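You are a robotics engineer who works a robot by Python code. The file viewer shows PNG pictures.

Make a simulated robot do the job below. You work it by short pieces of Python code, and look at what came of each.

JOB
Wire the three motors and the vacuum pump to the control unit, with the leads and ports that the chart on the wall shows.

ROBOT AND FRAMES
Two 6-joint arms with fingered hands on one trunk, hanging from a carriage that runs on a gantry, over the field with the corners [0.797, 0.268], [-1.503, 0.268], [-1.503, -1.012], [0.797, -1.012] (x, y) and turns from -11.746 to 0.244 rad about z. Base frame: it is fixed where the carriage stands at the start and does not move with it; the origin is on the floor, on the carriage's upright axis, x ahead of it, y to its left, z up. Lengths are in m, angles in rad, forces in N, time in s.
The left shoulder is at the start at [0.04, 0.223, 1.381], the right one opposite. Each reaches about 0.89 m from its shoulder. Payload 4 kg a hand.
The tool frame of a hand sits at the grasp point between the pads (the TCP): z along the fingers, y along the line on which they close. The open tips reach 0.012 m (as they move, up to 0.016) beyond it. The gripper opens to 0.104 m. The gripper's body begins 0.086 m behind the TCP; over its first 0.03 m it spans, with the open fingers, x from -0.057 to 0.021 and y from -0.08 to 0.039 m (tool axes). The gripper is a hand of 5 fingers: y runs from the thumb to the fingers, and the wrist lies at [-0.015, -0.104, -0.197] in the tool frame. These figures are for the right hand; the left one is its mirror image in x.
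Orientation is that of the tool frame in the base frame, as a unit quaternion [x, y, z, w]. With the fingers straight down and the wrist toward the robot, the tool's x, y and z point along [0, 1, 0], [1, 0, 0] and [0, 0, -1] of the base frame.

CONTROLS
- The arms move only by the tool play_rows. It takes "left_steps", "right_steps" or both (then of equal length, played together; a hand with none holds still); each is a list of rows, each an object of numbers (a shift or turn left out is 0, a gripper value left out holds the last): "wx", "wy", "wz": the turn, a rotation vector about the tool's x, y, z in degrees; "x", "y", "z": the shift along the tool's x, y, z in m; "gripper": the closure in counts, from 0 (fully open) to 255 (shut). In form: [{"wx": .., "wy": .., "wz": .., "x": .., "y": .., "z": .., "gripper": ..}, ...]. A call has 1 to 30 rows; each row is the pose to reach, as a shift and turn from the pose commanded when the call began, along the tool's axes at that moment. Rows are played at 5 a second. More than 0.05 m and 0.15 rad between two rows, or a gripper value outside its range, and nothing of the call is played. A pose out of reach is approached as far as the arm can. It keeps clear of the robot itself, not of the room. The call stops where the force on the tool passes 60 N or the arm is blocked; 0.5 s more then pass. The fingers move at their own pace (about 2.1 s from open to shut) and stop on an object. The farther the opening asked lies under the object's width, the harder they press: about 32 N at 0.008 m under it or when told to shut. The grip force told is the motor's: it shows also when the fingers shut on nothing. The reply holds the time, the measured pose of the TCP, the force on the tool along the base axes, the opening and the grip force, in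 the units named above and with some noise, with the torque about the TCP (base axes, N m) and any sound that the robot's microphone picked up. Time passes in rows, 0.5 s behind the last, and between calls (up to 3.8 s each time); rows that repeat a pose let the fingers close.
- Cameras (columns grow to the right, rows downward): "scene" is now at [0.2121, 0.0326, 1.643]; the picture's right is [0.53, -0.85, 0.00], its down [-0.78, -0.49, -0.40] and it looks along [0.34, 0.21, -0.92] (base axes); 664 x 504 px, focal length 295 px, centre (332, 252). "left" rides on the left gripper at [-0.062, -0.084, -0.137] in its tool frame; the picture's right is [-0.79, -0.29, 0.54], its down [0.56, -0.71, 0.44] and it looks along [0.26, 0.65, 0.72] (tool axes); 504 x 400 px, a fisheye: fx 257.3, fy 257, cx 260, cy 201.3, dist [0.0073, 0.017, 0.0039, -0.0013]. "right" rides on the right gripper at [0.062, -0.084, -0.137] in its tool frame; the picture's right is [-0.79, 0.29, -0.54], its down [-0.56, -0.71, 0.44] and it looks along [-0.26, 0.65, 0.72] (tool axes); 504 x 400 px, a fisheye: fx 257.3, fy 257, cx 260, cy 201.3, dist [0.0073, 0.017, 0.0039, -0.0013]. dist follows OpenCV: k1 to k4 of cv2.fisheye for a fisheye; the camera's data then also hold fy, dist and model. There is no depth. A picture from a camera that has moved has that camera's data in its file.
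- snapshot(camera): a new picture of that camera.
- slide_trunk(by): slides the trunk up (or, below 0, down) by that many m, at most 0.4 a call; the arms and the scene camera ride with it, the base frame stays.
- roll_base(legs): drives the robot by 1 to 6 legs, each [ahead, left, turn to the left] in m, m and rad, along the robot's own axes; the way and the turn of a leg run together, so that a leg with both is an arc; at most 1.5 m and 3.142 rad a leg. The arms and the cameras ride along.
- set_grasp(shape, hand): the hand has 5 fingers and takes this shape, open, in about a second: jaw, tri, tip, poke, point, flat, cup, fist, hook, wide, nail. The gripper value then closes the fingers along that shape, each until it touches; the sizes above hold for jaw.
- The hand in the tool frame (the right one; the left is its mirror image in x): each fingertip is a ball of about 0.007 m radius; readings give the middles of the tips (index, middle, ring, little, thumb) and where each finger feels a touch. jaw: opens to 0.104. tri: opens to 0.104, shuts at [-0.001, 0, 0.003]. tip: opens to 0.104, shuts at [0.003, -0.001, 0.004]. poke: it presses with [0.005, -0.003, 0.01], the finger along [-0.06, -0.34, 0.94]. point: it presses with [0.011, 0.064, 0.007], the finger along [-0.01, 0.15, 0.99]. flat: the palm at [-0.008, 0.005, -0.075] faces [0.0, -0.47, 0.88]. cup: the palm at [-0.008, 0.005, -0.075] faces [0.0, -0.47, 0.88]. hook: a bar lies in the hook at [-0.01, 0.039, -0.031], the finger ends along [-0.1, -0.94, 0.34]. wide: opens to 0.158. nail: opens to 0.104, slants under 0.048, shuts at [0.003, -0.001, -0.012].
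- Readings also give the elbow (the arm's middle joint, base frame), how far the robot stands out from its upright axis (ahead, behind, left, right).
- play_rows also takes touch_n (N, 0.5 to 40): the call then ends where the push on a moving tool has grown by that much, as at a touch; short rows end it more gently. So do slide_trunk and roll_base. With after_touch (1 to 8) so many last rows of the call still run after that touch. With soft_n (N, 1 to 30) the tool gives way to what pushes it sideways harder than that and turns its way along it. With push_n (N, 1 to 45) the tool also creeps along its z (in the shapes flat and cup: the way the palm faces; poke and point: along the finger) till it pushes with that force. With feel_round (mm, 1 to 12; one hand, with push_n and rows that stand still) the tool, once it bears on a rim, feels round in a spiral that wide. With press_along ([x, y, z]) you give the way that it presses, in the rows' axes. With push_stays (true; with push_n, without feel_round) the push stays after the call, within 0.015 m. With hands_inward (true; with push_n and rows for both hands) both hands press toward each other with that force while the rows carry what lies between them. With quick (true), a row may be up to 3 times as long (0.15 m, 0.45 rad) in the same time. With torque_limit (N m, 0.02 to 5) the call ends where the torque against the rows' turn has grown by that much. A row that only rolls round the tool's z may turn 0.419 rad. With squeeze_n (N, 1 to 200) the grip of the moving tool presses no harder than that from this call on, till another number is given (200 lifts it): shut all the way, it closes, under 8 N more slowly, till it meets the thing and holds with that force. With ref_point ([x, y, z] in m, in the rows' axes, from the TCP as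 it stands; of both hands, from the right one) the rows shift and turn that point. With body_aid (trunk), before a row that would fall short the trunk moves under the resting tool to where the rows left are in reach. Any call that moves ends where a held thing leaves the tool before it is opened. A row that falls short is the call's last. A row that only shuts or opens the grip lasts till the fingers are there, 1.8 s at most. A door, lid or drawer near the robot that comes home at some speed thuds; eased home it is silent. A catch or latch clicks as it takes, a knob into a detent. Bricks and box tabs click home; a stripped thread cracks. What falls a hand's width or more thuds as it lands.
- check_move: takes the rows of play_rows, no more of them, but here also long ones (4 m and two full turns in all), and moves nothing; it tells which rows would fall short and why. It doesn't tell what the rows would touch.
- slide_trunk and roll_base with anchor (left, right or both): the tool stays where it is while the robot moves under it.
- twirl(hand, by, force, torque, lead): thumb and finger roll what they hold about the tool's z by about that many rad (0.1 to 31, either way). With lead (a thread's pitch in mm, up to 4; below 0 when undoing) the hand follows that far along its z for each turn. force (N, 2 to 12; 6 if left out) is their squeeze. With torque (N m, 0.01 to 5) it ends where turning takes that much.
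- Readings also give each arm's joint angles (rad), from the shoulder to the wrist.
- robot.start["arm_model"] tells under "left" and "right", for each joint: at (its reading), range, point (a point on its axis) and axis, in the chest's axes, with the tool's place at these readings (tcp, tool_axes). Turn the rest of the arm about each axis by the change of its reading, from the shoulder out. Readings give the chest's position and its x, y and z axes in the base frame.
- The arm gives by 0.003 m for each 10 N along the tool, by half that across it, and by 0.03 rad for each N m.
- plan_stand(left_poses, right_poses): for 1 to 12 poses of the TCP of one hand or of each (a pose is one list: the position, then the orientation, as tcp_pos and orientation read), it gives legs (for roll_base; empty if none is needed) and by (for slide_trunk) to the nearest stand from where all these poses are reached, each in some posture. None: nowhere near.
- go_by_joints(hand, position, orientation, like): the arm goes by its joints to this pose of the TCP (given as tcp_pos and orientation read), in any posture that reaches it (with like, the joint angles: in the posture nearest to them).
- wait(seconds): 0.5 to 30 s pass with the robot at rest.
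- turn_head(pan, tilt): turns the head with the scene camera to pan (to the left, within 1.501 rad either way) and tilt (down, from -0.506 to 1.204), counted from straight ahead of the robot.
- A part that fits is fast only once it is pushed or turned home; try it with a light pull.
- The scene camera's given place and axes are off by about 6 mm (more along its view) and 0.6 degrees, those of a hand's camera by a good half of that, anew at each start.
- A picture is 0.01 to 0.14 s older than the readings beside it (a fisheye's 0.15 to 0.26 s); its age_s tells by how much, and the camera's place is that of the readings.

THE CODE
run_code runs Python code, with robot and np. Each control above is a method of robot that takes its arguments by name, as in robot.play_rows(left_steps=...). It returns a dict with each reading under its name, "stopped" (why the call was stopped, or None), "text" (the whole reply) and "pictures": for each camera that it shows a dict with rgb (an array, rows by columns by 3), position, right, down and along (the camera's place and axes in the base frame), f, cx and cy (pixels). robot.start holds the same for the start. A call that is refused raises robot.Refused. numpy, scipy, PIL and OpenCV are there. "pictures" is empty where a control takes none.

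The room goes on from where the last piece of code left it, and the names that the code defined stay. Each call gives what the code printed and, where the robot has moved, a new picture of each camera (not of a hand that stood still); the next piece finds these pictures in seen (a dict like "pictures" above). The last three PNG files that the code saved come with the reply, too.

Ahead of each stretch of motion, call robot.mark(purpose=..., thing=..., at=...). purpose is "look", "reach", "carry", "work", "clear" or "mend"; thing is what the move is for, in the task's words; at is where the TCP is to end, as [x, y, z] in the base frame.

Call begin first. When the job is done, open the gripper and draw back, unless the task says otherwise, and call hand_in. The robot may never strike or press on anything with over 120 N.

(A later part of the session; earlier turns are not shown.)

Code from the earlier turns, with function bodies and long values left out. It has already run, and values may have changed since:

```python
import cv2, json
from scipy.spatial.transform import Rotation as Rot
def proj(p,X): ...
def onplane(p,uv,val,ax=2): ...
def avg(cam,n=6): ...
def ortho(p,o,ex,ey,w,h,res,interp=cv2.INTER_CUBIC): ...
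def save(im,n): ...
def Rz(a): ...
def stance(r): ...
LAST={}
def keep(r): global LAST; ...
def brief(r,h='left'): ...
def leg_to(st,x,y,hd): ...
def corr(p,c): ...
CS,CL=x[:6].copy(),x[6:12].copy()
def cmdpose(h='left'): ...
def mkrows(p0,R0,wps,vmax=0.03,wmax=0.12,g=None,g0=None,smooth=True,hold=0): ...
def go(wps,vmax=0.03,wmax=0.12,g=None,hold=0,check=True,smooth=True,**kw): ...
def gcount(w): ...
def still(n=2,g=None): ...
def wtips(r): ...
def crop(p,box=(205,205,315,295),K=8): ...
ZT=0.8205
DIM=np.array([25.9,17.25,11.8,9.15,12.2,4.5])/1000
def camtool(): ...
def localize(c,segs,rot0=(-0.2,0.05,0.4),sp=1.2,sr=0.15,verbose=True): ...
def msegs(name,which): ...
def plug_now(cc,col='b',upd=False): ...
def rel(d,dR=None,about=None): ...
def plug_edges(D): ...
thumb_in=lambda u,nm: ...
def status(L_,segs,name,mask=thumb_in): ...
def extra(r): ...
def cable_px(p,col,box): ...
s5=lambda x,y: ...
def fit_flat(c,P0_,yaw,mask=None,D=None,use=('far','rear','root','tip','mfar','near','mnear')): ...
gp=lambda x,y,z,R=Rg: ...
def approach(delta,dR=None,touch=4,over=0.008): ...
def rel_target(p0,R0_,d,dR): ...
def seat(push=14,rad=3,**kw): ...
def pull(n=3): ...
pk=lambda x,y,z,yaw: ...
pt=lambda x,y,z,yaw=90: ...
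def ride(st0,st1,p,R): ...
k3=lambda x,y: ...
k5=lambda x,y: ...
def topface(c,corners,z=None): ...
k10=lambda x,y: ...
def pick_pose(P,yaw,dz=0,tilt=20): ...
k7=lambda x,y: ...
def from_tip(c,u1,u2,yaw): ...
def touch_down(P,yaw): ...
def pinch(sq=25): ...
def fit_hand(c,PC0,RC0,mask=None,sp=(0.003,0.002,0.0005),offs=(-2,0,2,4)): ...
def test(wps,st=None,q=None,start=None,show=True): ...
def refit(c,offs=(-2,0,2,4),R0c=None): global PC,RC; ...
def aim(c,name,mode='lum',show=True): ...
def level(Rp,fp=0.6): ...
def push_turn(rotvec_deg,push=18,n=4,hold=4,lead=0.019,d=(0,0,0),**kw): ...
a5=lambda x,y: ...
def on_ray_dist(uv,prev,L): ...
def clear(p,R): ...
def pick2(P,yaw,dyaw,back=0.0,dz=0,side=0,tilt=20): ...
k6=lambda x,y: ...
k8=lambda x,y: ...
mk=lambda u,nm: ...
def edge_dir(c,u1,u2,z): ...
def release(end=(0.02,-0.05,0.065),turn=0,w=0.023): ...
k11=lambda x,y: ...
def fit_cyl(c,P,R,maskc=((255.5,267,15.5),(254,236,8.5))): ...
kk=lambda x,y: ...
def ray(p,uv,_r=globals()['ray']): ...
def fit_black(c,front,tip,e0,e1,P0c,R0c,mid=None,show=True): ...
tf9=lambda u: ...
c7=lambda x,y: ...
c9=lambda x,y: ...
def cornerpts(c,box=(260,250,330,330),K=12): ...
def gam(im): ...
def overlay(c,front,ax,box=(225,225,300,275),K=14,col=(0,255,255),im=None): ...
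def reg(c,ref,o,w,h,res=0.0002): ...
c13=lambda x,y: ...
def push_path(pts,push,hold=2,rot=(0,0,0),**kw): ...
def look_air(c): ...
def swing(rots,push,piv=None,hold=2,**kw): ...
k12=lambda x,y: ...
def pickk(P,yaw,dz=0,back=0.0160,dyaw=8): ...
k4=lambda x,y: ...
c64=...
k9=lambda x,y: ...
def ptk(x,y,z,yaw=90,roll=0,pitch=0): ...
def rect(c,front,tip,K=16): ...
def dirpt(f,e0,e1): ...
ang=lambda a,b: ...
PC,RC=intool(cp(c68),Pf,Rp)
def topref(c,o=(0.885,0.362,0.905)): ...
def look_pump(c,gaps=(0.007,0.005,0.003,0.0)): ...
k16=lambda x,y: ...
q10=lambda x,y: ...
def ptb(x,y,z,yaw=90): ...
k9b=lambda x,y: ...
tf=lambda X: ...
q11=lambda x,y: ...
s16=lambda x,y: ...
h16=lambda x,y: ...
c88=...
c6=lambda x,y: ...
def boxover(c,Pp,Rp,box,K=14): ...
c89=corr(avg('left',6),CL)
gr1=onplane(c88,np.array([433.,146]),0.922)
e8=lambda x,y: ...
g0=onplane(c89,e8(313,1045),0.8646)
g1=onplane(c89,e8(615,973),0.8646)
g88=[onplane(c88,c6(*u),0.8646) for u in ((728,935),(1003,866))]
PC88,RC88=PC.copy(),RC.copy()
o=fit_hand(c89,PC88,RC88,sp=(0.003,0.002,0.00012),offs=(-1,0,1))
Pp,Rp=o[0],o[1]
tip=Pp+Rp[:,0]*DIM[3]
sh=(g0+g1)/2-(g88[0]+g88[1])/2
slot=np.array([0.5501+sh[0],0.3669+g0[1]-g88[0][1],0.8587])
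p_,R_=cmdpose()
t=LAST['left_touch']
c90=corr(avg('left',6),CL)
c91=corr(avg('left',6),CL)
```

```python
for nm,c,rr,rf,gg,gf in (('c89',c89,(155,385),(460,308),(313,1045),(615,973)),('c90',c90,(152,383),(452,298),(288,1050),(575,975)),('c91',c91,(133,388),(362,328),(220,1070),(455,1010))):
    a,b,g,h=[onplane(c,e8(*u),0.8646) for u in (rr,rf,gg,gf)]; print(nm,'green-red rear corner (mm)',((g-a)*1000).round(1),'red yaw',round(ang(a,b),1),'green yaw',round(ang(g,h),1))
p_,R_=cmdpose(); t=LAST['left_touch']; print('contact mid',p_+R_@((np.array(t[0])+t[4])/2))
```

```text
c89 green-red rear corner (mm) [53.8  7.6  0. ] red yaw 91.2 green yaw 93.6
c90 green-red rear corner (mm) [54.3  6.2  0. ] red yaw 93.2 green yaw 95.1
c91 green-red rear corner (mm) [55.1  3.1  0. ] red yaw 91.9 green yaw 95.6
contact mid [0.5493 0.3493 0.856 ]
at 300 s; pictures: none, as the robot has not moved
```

```python
r=push_path([(-0.2,0.5),(-0.4,1.0),(-0.5,1.5),(-0.5,1.8)],16,hold=4,rot=(0,-2,0),squeeze_n=32)
c92=corr(avg('left',6),CL); save(crop(c92,(220,190,340,370),7),'a.png')
print(reg(c92,c89,gr1-[0.012,0.012,0],0.04,0.035),reg(c92,c89,np.array([0.503,0.36,0.922]),0.035,0.035))
```

```text
t 301.7 stop None tcp [0.5475, 0.3532, 0.8505] F [-1.8, -14.9, -0.9] M [0.1, -0.02, 0.0] w 0.0096 ff 32.2 q [-0.637, 1.089, 0.0, 0.911, -1.812, 1.426, 0.115] st [ 0.231 -0.22  -0.5    1.411]
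idx [-0.0064, 0.0098, -0.0107] thumb [0.0014, -0.0161, -0.0127] world [0.5372 0.3539 0.8625] [0.5642 0.3515 0.8624] touch [[-0.0036, 0.006, -0.0068], None, None, None, [0.0004, -0.0112, -0.009]]
['heard: snap']
mean F [-0.48, -12.36, -0.94]
moved [0.6 3.7 2.4] turned [-0.3 -1.7  0.2]
(array([-0.8,  0.8]), 1.0) (array([-1. ,  1.2]), 0.9)
at 302 s; pictures: scene, left, a.png
```

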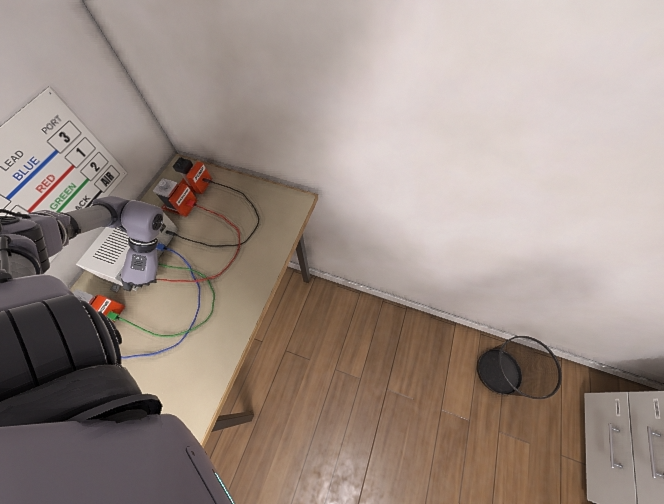

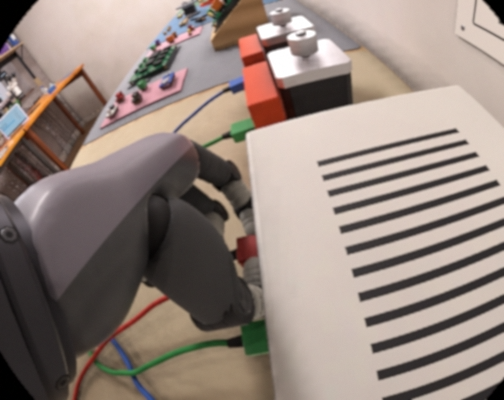

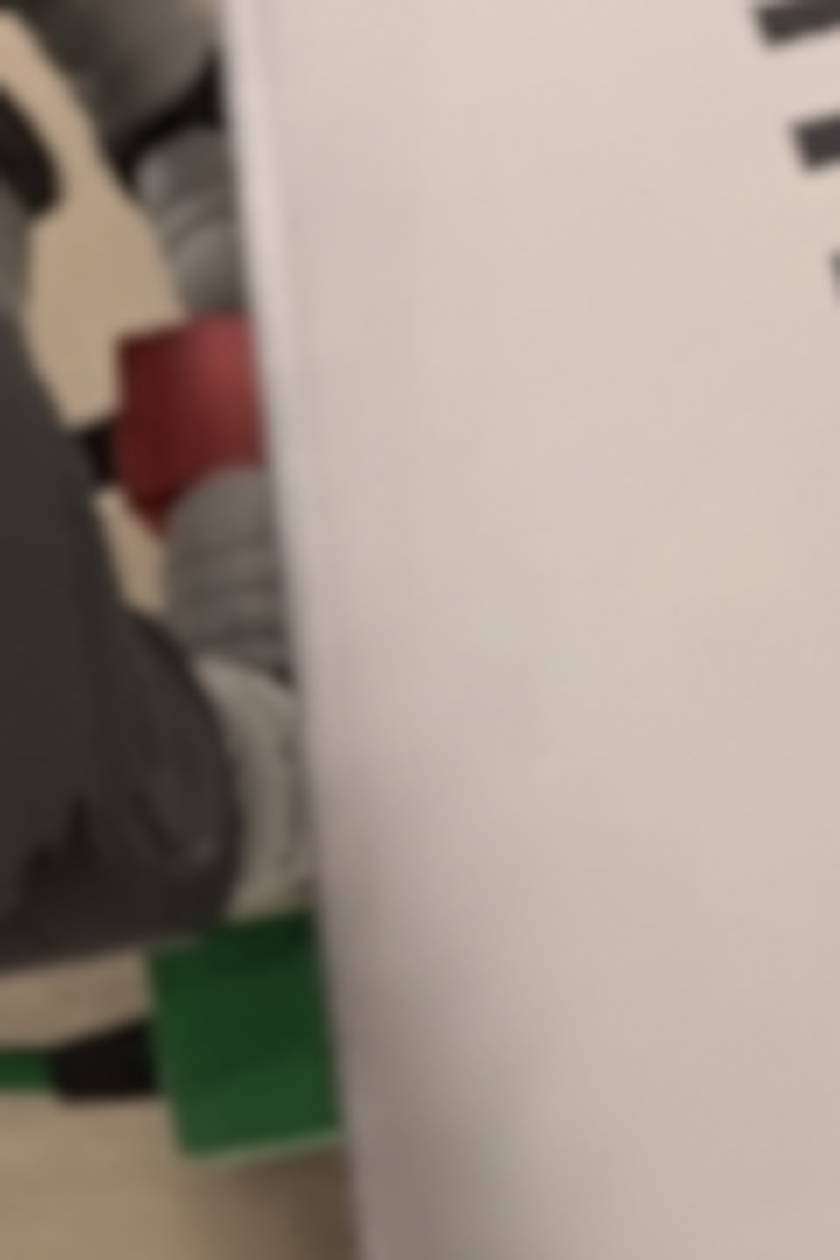

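```python
robot.mark(purpose="work",thing="red lead in port 1 (light pull)",at=cmdpose()[0].tolist())
r=pull(3); print(r.get('left_mean force')); wtips(r)
p_a,R_a=cmdpose()
for end in ((0.0,-0.08,0.06),(0.0,-0.10,0.08),(-0.02,-0.12,0.08),(0.0,-0.14,0.10)):
  for yw in (0,-15,-30):
    w_=[(p_a+[-0.002,-0.007,0.012],R_a),(p_a+[-0.002,-0.022,0.033],R_a),(p_a+end,Rz(np.radians(yw))@R_a)]; m,qs=test(w_,show=False); print(end,yw,round(m,2))
```

```text
t 302.7 stop None tcp [0.546, 0.3522, 0.8515] F [1.5, 5.0, -3.2] M [-0.09, 0.06, -0.07] w 0.009 ff 32.1 q [-0.644, 1.091, 0.0, 0.941, -1.82, 1.428, 0.145] st [ 0.23  -0.219 -0.5    1.41 ]
[]
moved [-1.5 -1.   1. ]
[0.93, -1.61, -3.3]
idx [-0.0064, 0.0098, -0.0107] thumb [-0.0004, -0.0166, -0.0121] world [0.5357 0.3528 0.8635] [0.5628 0.3522 0.8634] touch [[-0.0039, 0.0069, -0.0088], None, None, None, [0.0003, -0.0109, -0.01]]
(0.0, -0.08, 0.06) 0 0.04
(0.0, -0.08, 0.06) -15 -1
(0.0, -0.08, 0.06) -30 -1
(0.0, -0.1, 0.08) 0 -1
(0.0, -0.1, 0.08) -15 -1
(0.0, -0.1, 0.08) -30 -1
(-0.02, -0.12, 0.08) 0 -1
(-0.02, -0.12, 0.08) -15 -1
(-0.02, -0.12, 0.08) -30 -1
(0.0, -0.14, 0.1) 0 -1
(0.0, -0.14, 0.1) -15 -1
(0.0, -0.14, 0.1) -30 -1
at 303 s; pictures: scene, right
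```

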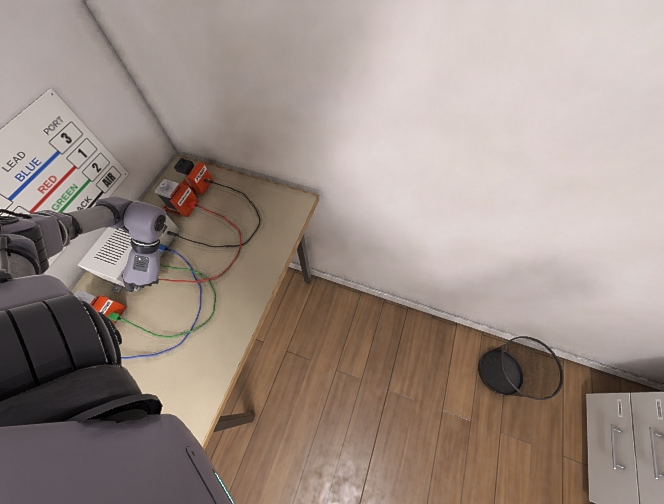

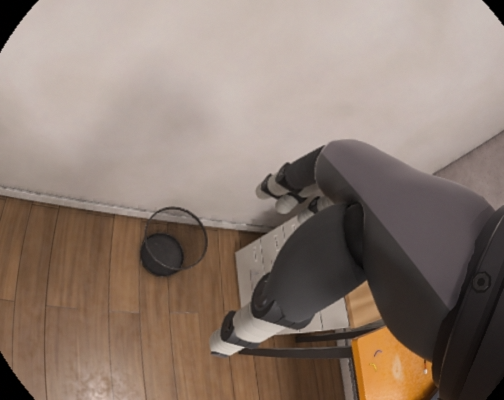

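```python
res_=[]
for end in ((0.0,-0.06,0.045),(0.015,-0.06,0.045),(0.03,-0.07,0.045),(0.03,-0.08,0.055)):
  for pit in (0,6,12):
    for rl in (0,6):
      R1=Rot.from_euler('y',rl,degrees=True).as_matrix()@Rot.from_euler('x',pit,degrees=True).as_matrix()@R_a
      w_=[(p_a+[-0.002,-0.007,0.012],R_a),(p_a+[-0.001,-0.022,0.03],R_a),(p_a+end,R1)]; m,qs=test(w_,show=False); res_.append((round(float(m),2),end,pit,rl,w_))
res_.sort(key=lambda a:-a[0]); print([a[:4] for a in res_[:8]])
m,end,pit,rl,wrel=[a for a in res_ if a[0]>=min(0.3,res_[0][0])][-1]; print('take',m,end,pit,rl)
robot.mark(purpose="clear",thing="red lead",at=wrel[-1][0].tolist())
rows,poses=mkrows(p_a,R_a,wrel,vmax=0.018,g=gcount(0.019))
rows[-1]['gripper']=float(gcount(0.03))
d0=R_a.T@np.array([-0.0015,0,0]); first=dict(x=float(d0[0]),y=float(d0[1]),z=float(d0[2]),wx=0.,wy=0.,wz=0.,gripper=float(gcount(0.019)))
r=keep(robot.play_rows(left_steps=still(1,gcount(0.016))+[first]+rows)); brief(r); extra(r)
c93=corr(avg('left',8),CL); save(crop(c93,(220,60,480,400),4),'a.png')
```

```text
[(0.34, (0.03, -0.07, 0.045), 6, 0), (0.34, (0.03, -0.07, 0.045), 12, 0), (0.33, (0.015, -0.06, 0.045), 0, 6), (0.33, (0.015, -0.06, 0.045), 6, 6), (0.33, (0.03, -0.07, 0.045), 0, 0), (0.33, (0.03, -0.07, 0.045), 0, 6), (0.32, (0.0, -0.06, 0.045), 0, 6), (0.32, (0.0, -0.06, 0.045), 6, 6)]
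take 0.31 (0.03, -0.08, 0.055) 0 0
t 306.6 stop None tcp [0.5768, 0.2702, 0.9066] F [0.8, 0.4, 0.4] M [0.02, 0.0, 0.0] w 0.0278 ff 0.0 q [-0.787, 1.285, 0.0, 1.293, -1.625, 1.438, 0.449] st [ 0.231 -0.219 -0.5    1.412]
[]
at 307 s; pictures: scene, left, a.png
```

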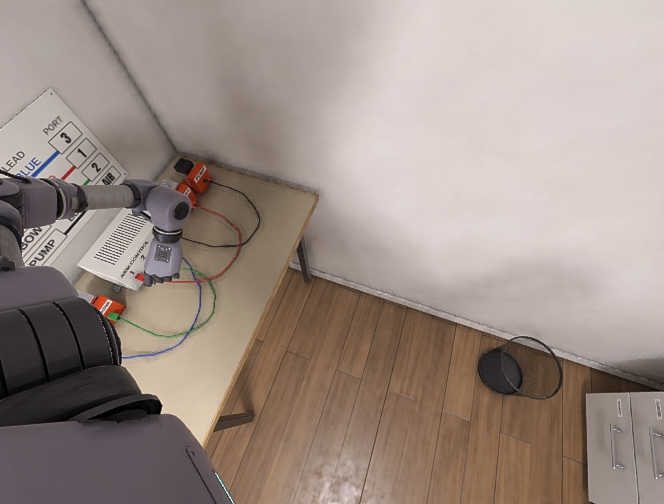

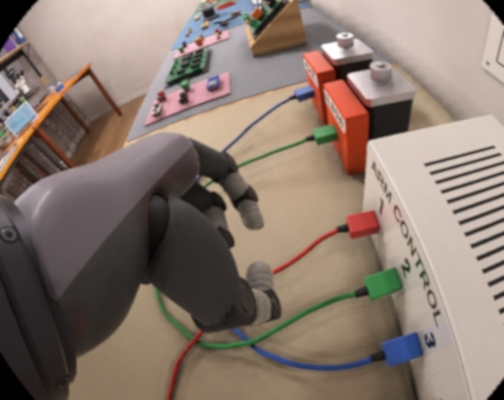

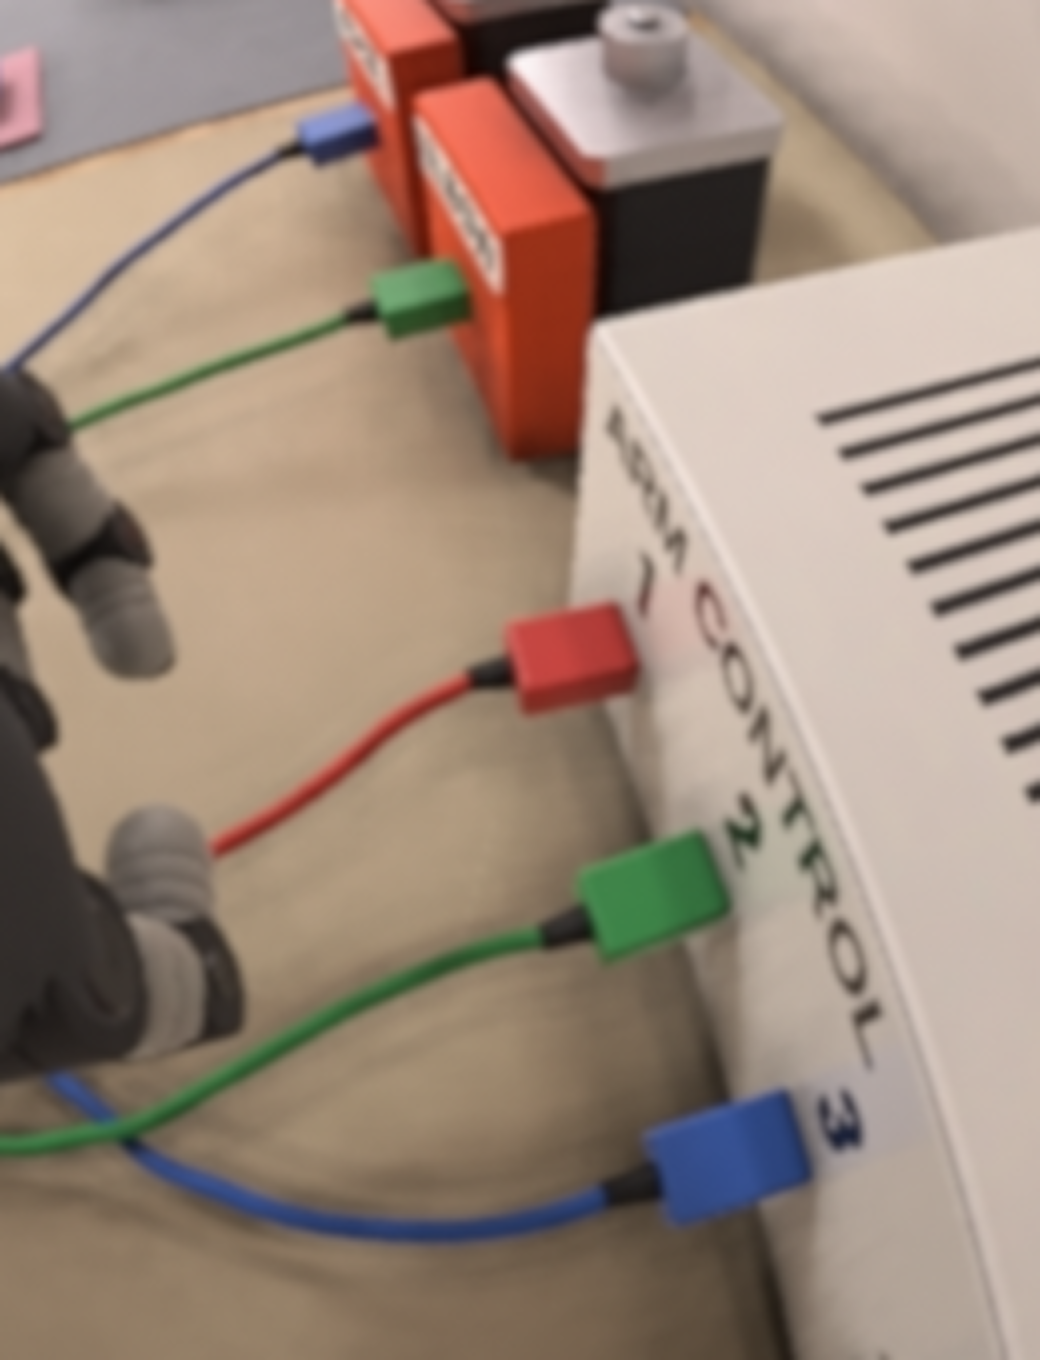

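```python
q4=lambda x,y:np.array([(x+.5)/4-.5+220,(y+.5)/4-.5+60])
PR1,y1,L1=topface(c93,[q4(505,625),q4(618,600),q4(638,662),q4(520,690)],0.8646); print('red',PR1,y1,L1)
PG,y2,L2=topface(c93,[q4(578,872),q4(702,830),q4(730,910),q4(605,955)],0.8646); print('green',PG,y2,L2)
PB,y3,L3=topface(c93,[q4(648,1130),q4(788,1090),q4(812,1178),q4(675,1222)],0.8646); print('blue',PB,y3,L3)
ims=[]
for dx in (-0.0525,0,0.0525):
    P=np.array([(PR1[0]+PB[0])/2+dx,(PR1[1]+PB[1])/2,0.8587]); u=proj(c93,P-[0,0.012,0]).astype(int); ims.append(boxover(c93,P,Rz(np.pi/2),(u[0]-30,u[1]-22,u[0]+30,u[1]+22),K=11))
save(np.vstack(ims),'a.png')
```

```text
red [0.548  0.3628 0.8264] 87.54428276823218 0.026181260754999353
green [0.6036 0.3625 0.8264] 92.7199200675869 0.025956108470171716
blue [0.6562 0.3628 0.8264] 89.07089356072443 0.02611130392275577
at 307 s; pictures: a.png
```

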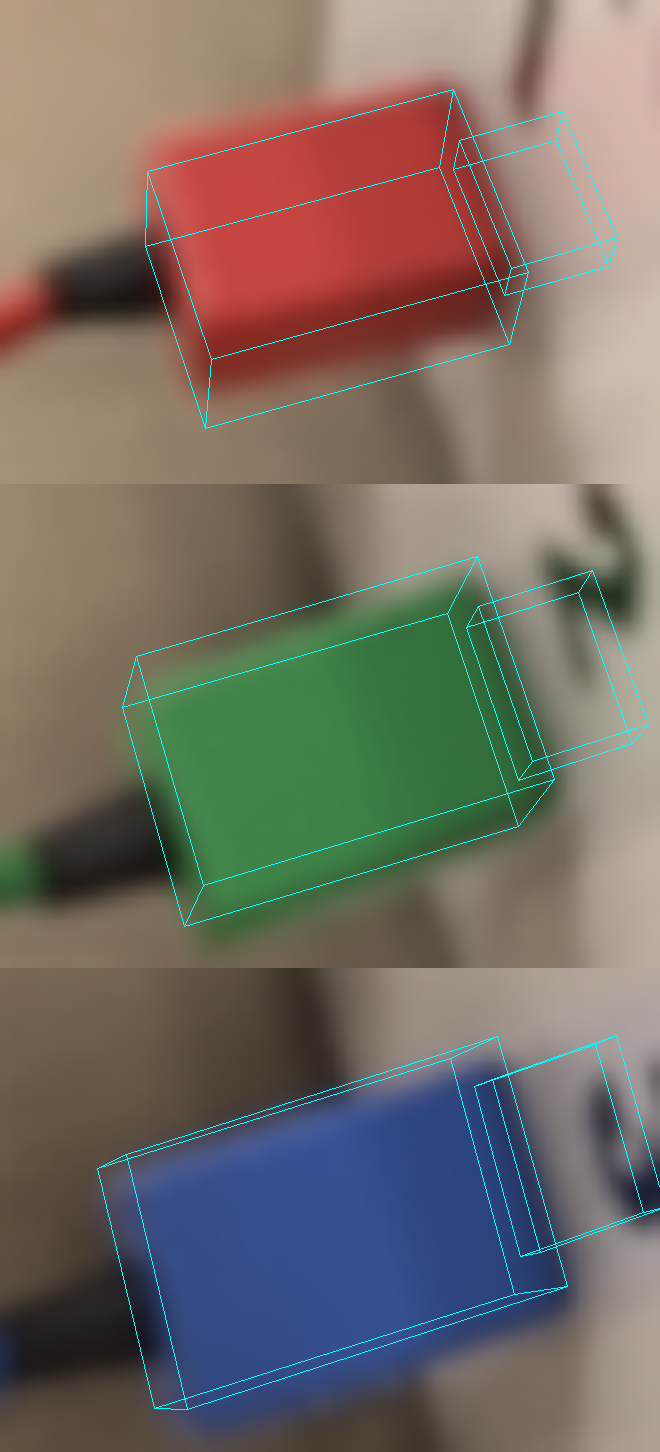

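```python
p_a,R_a=cmdpose()
robot.mark(purpose="clear",thing="leads",at=[0.82,0.14,0.99])
w_=[(p_a+[0.04,-0.06,0.005],R_a)]; m,qs=test(w_); assert m>0.1
r=go(w_,vmax=0.012,g=0)
c94=corr(avg('left',6),CL)
r=keep(robot.slide_trunk(by=0.07)); brief(r); extra(r)
r=keep(robot.roll_base(legs=[leg_to(stance(LAST),0.44,-0.29,-0.5)])); brief(r); extra(r)
c95=corr(avg('left',10),CL); s95=corr(avg('scene',10),CS)
save(crop(c95,(230,20,504,330),4),'a.png'); save(crop(c94,(280,60,504,400),4),'b.png'); save(crop(s95,(40,180,300,440),5),'s.png')
```

```text
0.3 3 3 [[-0.68, 1.23, 1.3, -1.71, 1.53, 0.48], [-0.46, 1.12, 1.32, -1.86, 1.71, 0.54]]
t 308.6 stop None tcp [0.6165, 0.2106, 0.9115] F [0.0, -0.3, 0.3] M [-0.01, 0.02, -0.03] w 0.095 ff 0.1 q [-0.466, 1.131, 0.0, 1.318, -1.852, 1.709, 0.543] st [ 0.231 -0.219 -0.5    1.412]
t 312.5 stop None tcp [0.6159, 0.2107, 0.9812] F [0.5, 0.3, 0.3] M [-0.01, 0.02, 0.03] w 0.095 ff 0.0 q [-0.463, 1.129, 0.0, 1.316, -1.854, 1.71, 0.541] st [ 0.231 -0.22  -0.5    1.481]
[]
t 314.6 stop None tcp [0.8236, 0.1395, 0.9819] F [-0.8, 0.5, 0.0] M [0.03, -0.02, 0.0] w 0.095 ff 0.1 q [-0.464, 1.129, 0.0, 1.318, -1.854, 1.709, 0.543] st [ 0.437 -0.289 -0.5    1.48 ]
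[]
at 322 s; pictures: scene, right, left, a.png, b.png, s.png
```

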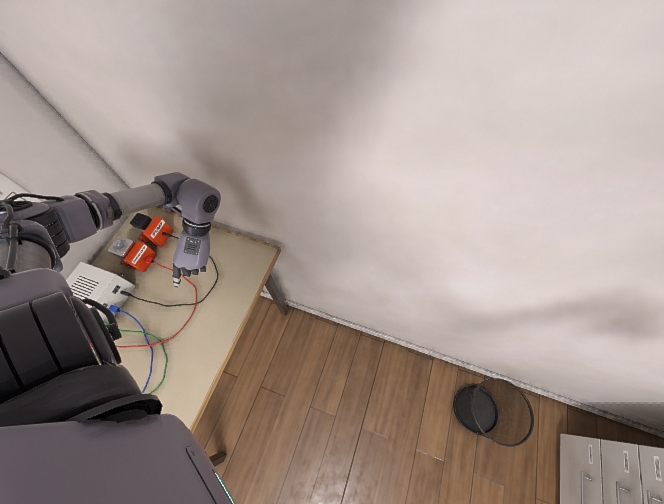

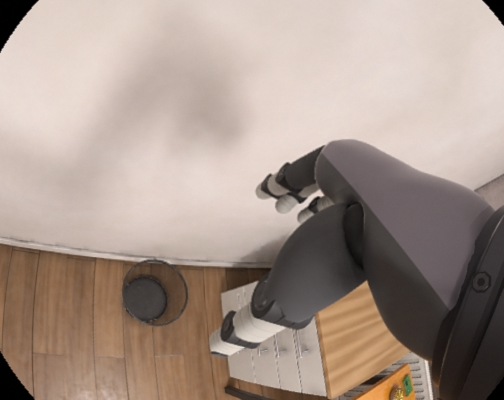

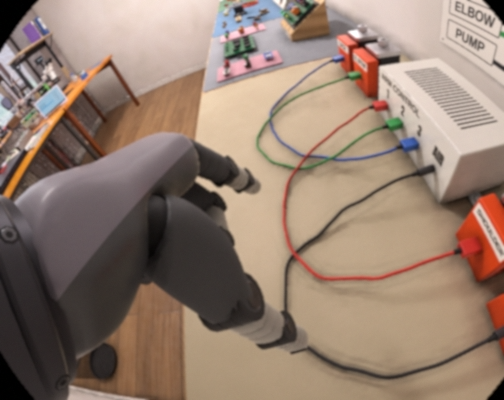

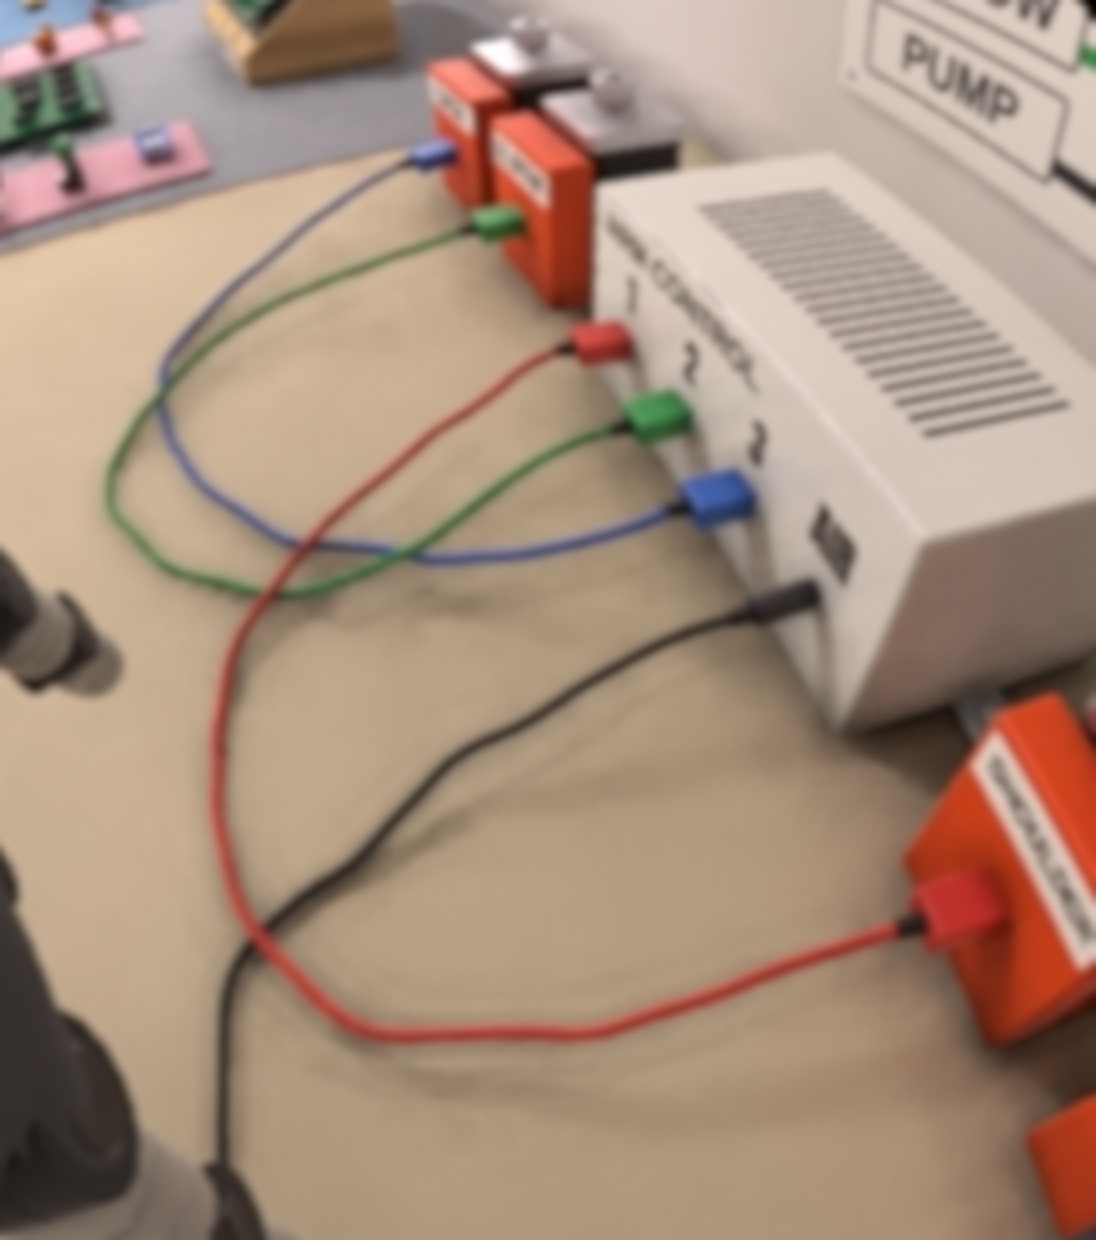

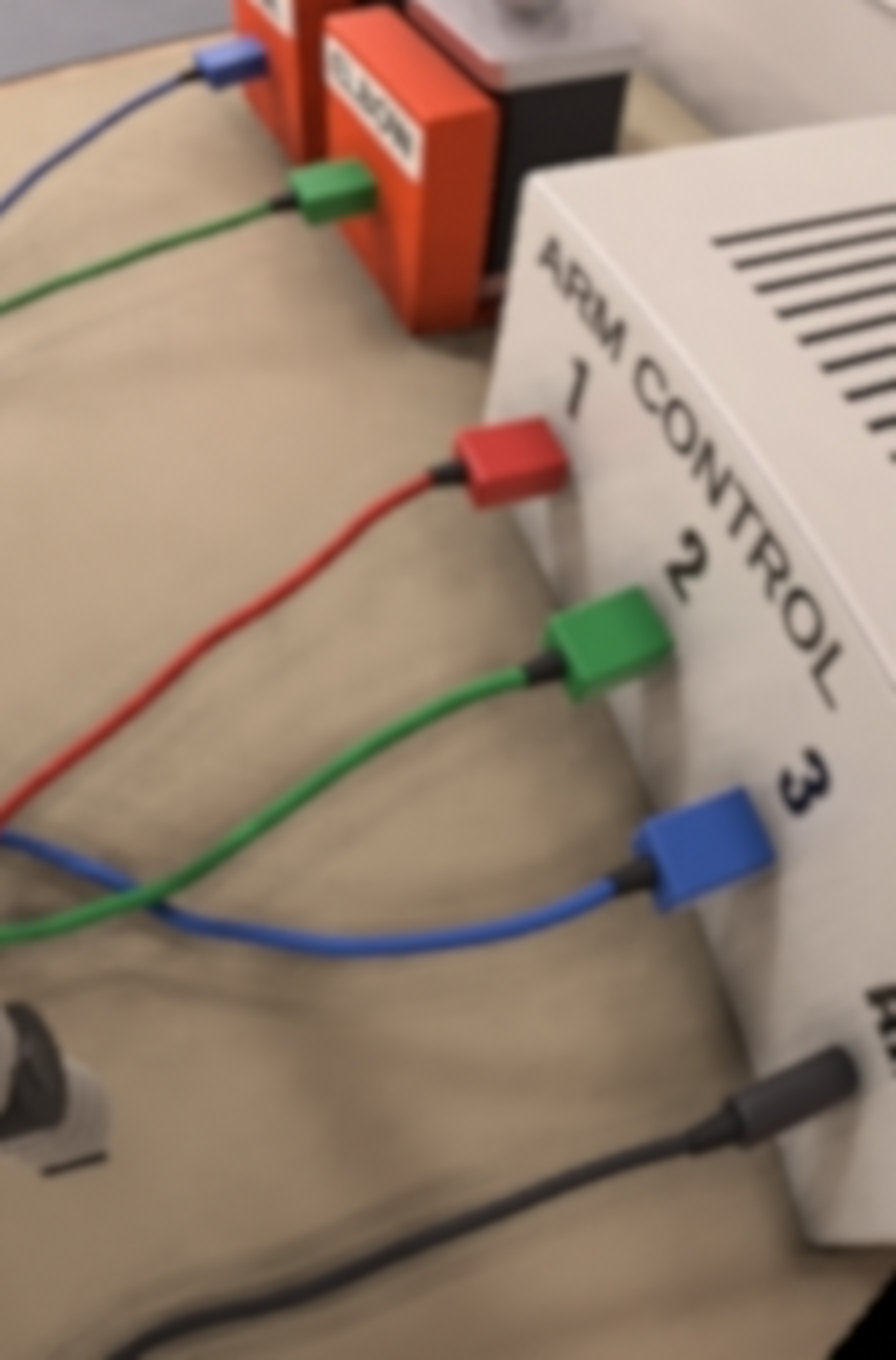

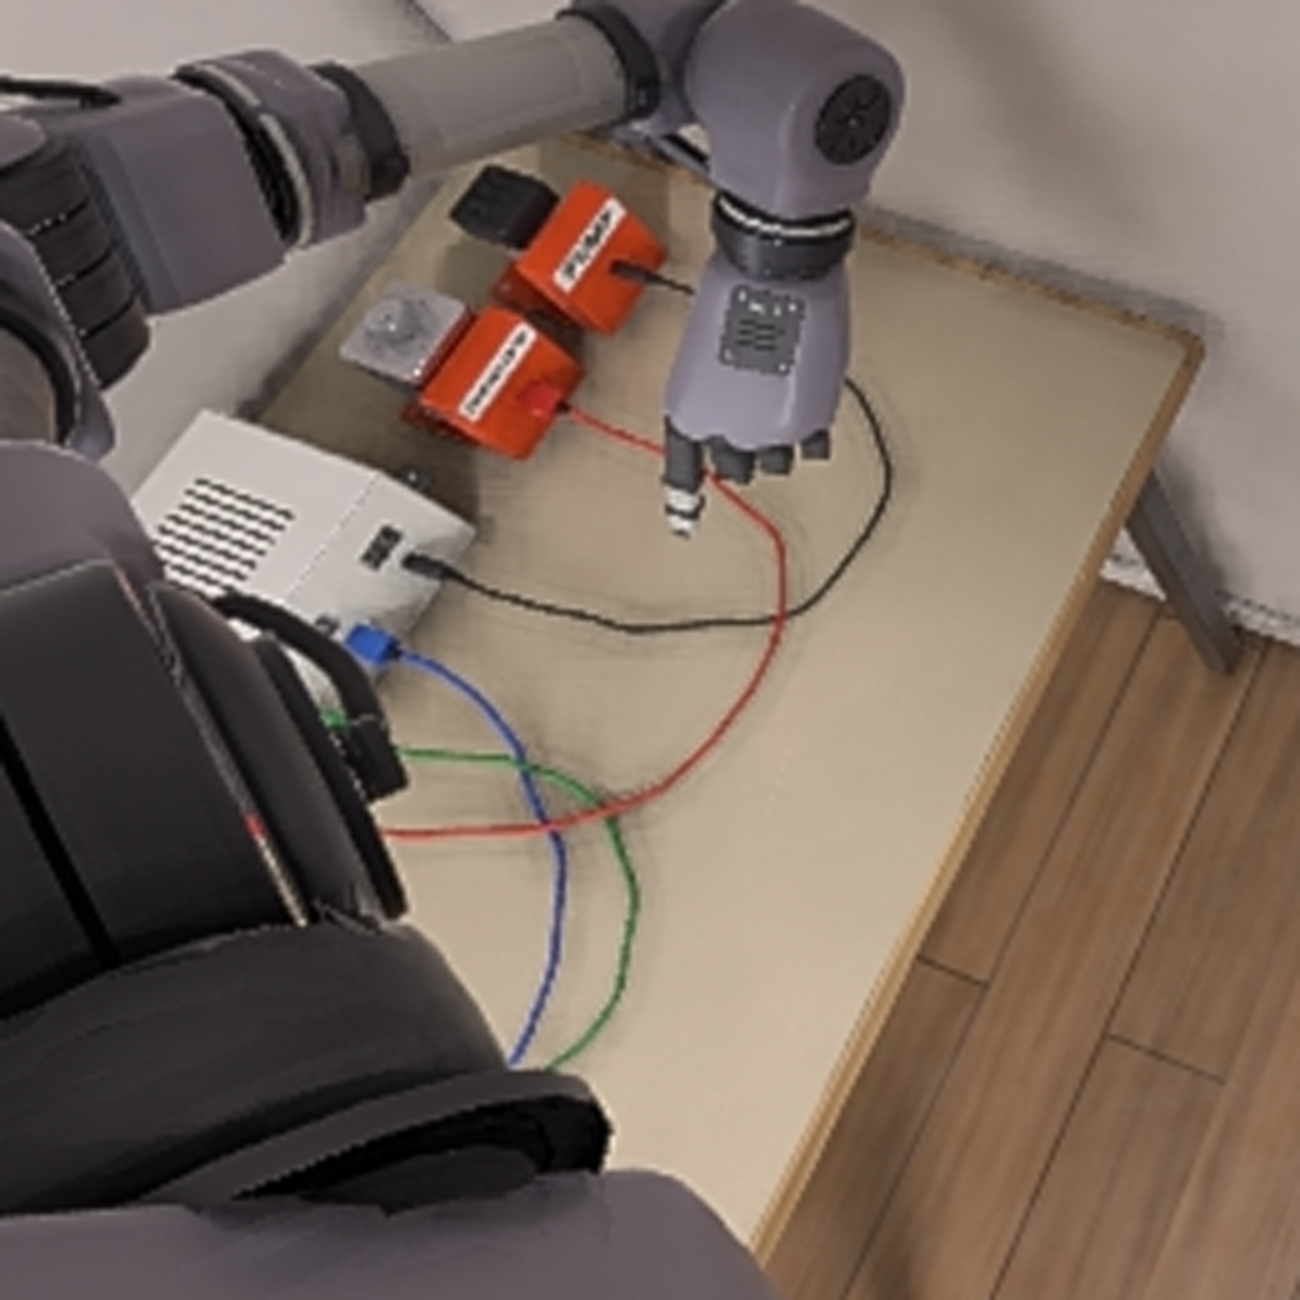

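```python
c96=corr(avg('left',6),CL); print('change',np.abs(c96['rgb'].astype(float)-c95['rgb']).mean())
w4=lambda x,y:np.array([(x+.5)/4-.5+230,(y+.5)/4-.5+20]); v4=lambda x,y:np.array([(x+.5)/4-.5+280,(y+.5)/4-.5+60])
print('shoulder face',[onplane(c96,w4(*u),ZT).round(4) for u in ((905,858),(990,1045))],'unit corner',onplane(c96,w4(843,730),ZT).round(4))
print('shoulder plug top',topface(c96,[w4(918,887),w4(982,868),w4(1005,915),w4(940,935)],0.8646))
for nm,cs in (('red',((455,432),(540,415),(568,462),(480,482))),('green',((550,620),(638,587),(675,640),(585,675))),('blue',((640,825),(742,787),(775,855),(672,893)))): print(nm,topface(c94,[v4(*u) for u in cs],0.8646))
print('black AIR front',onplane(c94,v4(848,1068),0.8587).round(4),'rear',onplane(c94,v4(738,1118),0.8587).round(4),'unit corner',onplane(c94,v4(812,1245),ZT).round(4))
save(np.hstack([crop(c96,(440,220,504,290),9),crop(c96,(440,300,504,370),9)]),'a.png')
```

```text
change 0.48640873015873015
shoulder face [array([0.7915, 0.3707, 0.8205]), array([0.8614, 0.3703, 0.8205])] unit corner [0.7375 0.373  0.8205]
shoulder plug top (array([0.8261, 0.3669, 0.8264]), 86.1960120143386, np.float64(0.0239126484468881))
red (array([0.5448, 0.3667, 0.8264]), 87.10135664171688, np.float64(0.024930616837421444))
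green (array([0.5992, 0.3668, 0.8264]), 92.97400098664244, np.float64(0.025009919615475863))
blue (array([0.6516, 0.3662, 0.8264]), 89.13409608343055, np.float64(0.026033802502955825))
black AIR front [0.7054 0.368  0.8587] rear [0.7053 0.341  0.8587] unit corner [0.7424 0.3687 0.8205]
at 326 s; pictures: a.png
```

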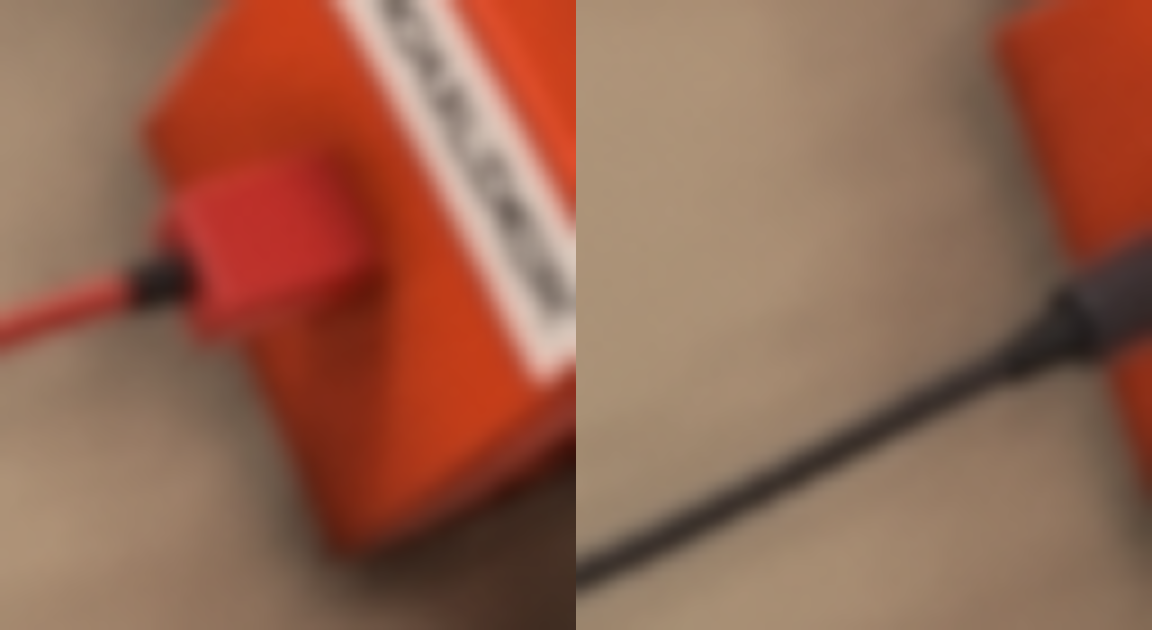

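```python
ims=[]
for nm,c in (('c64',c64),('c96',c96)):
    im=ortho(c,(0.775,0.3685,0.92),(1,0,0),(0,0,-1),0.10,0.135,0.00015).copy(); cv2.putText(im,nm,(5,25),0,0.8,(0,0,255),2); ims.append(im)
save(np.hstack(ims),'a.png'); print(c96['position'],c64['position'])
```

```text
[0.8997 0.1717 1.1331] [0.8939 0.0161 0.9902]
at 326 s; pictures: a.png
```

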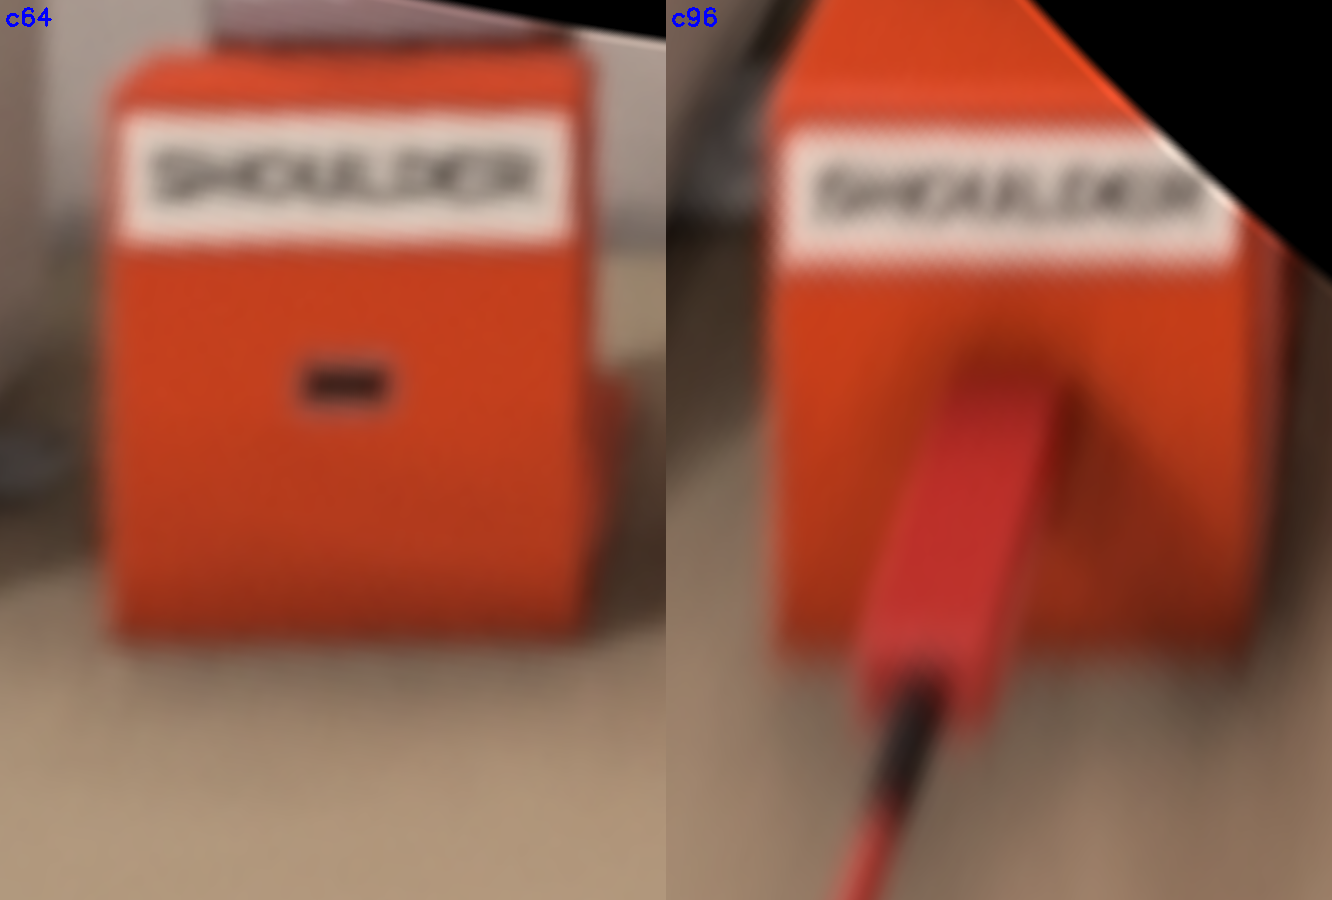

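Request:
hand_in()

```text
Handed in.
```

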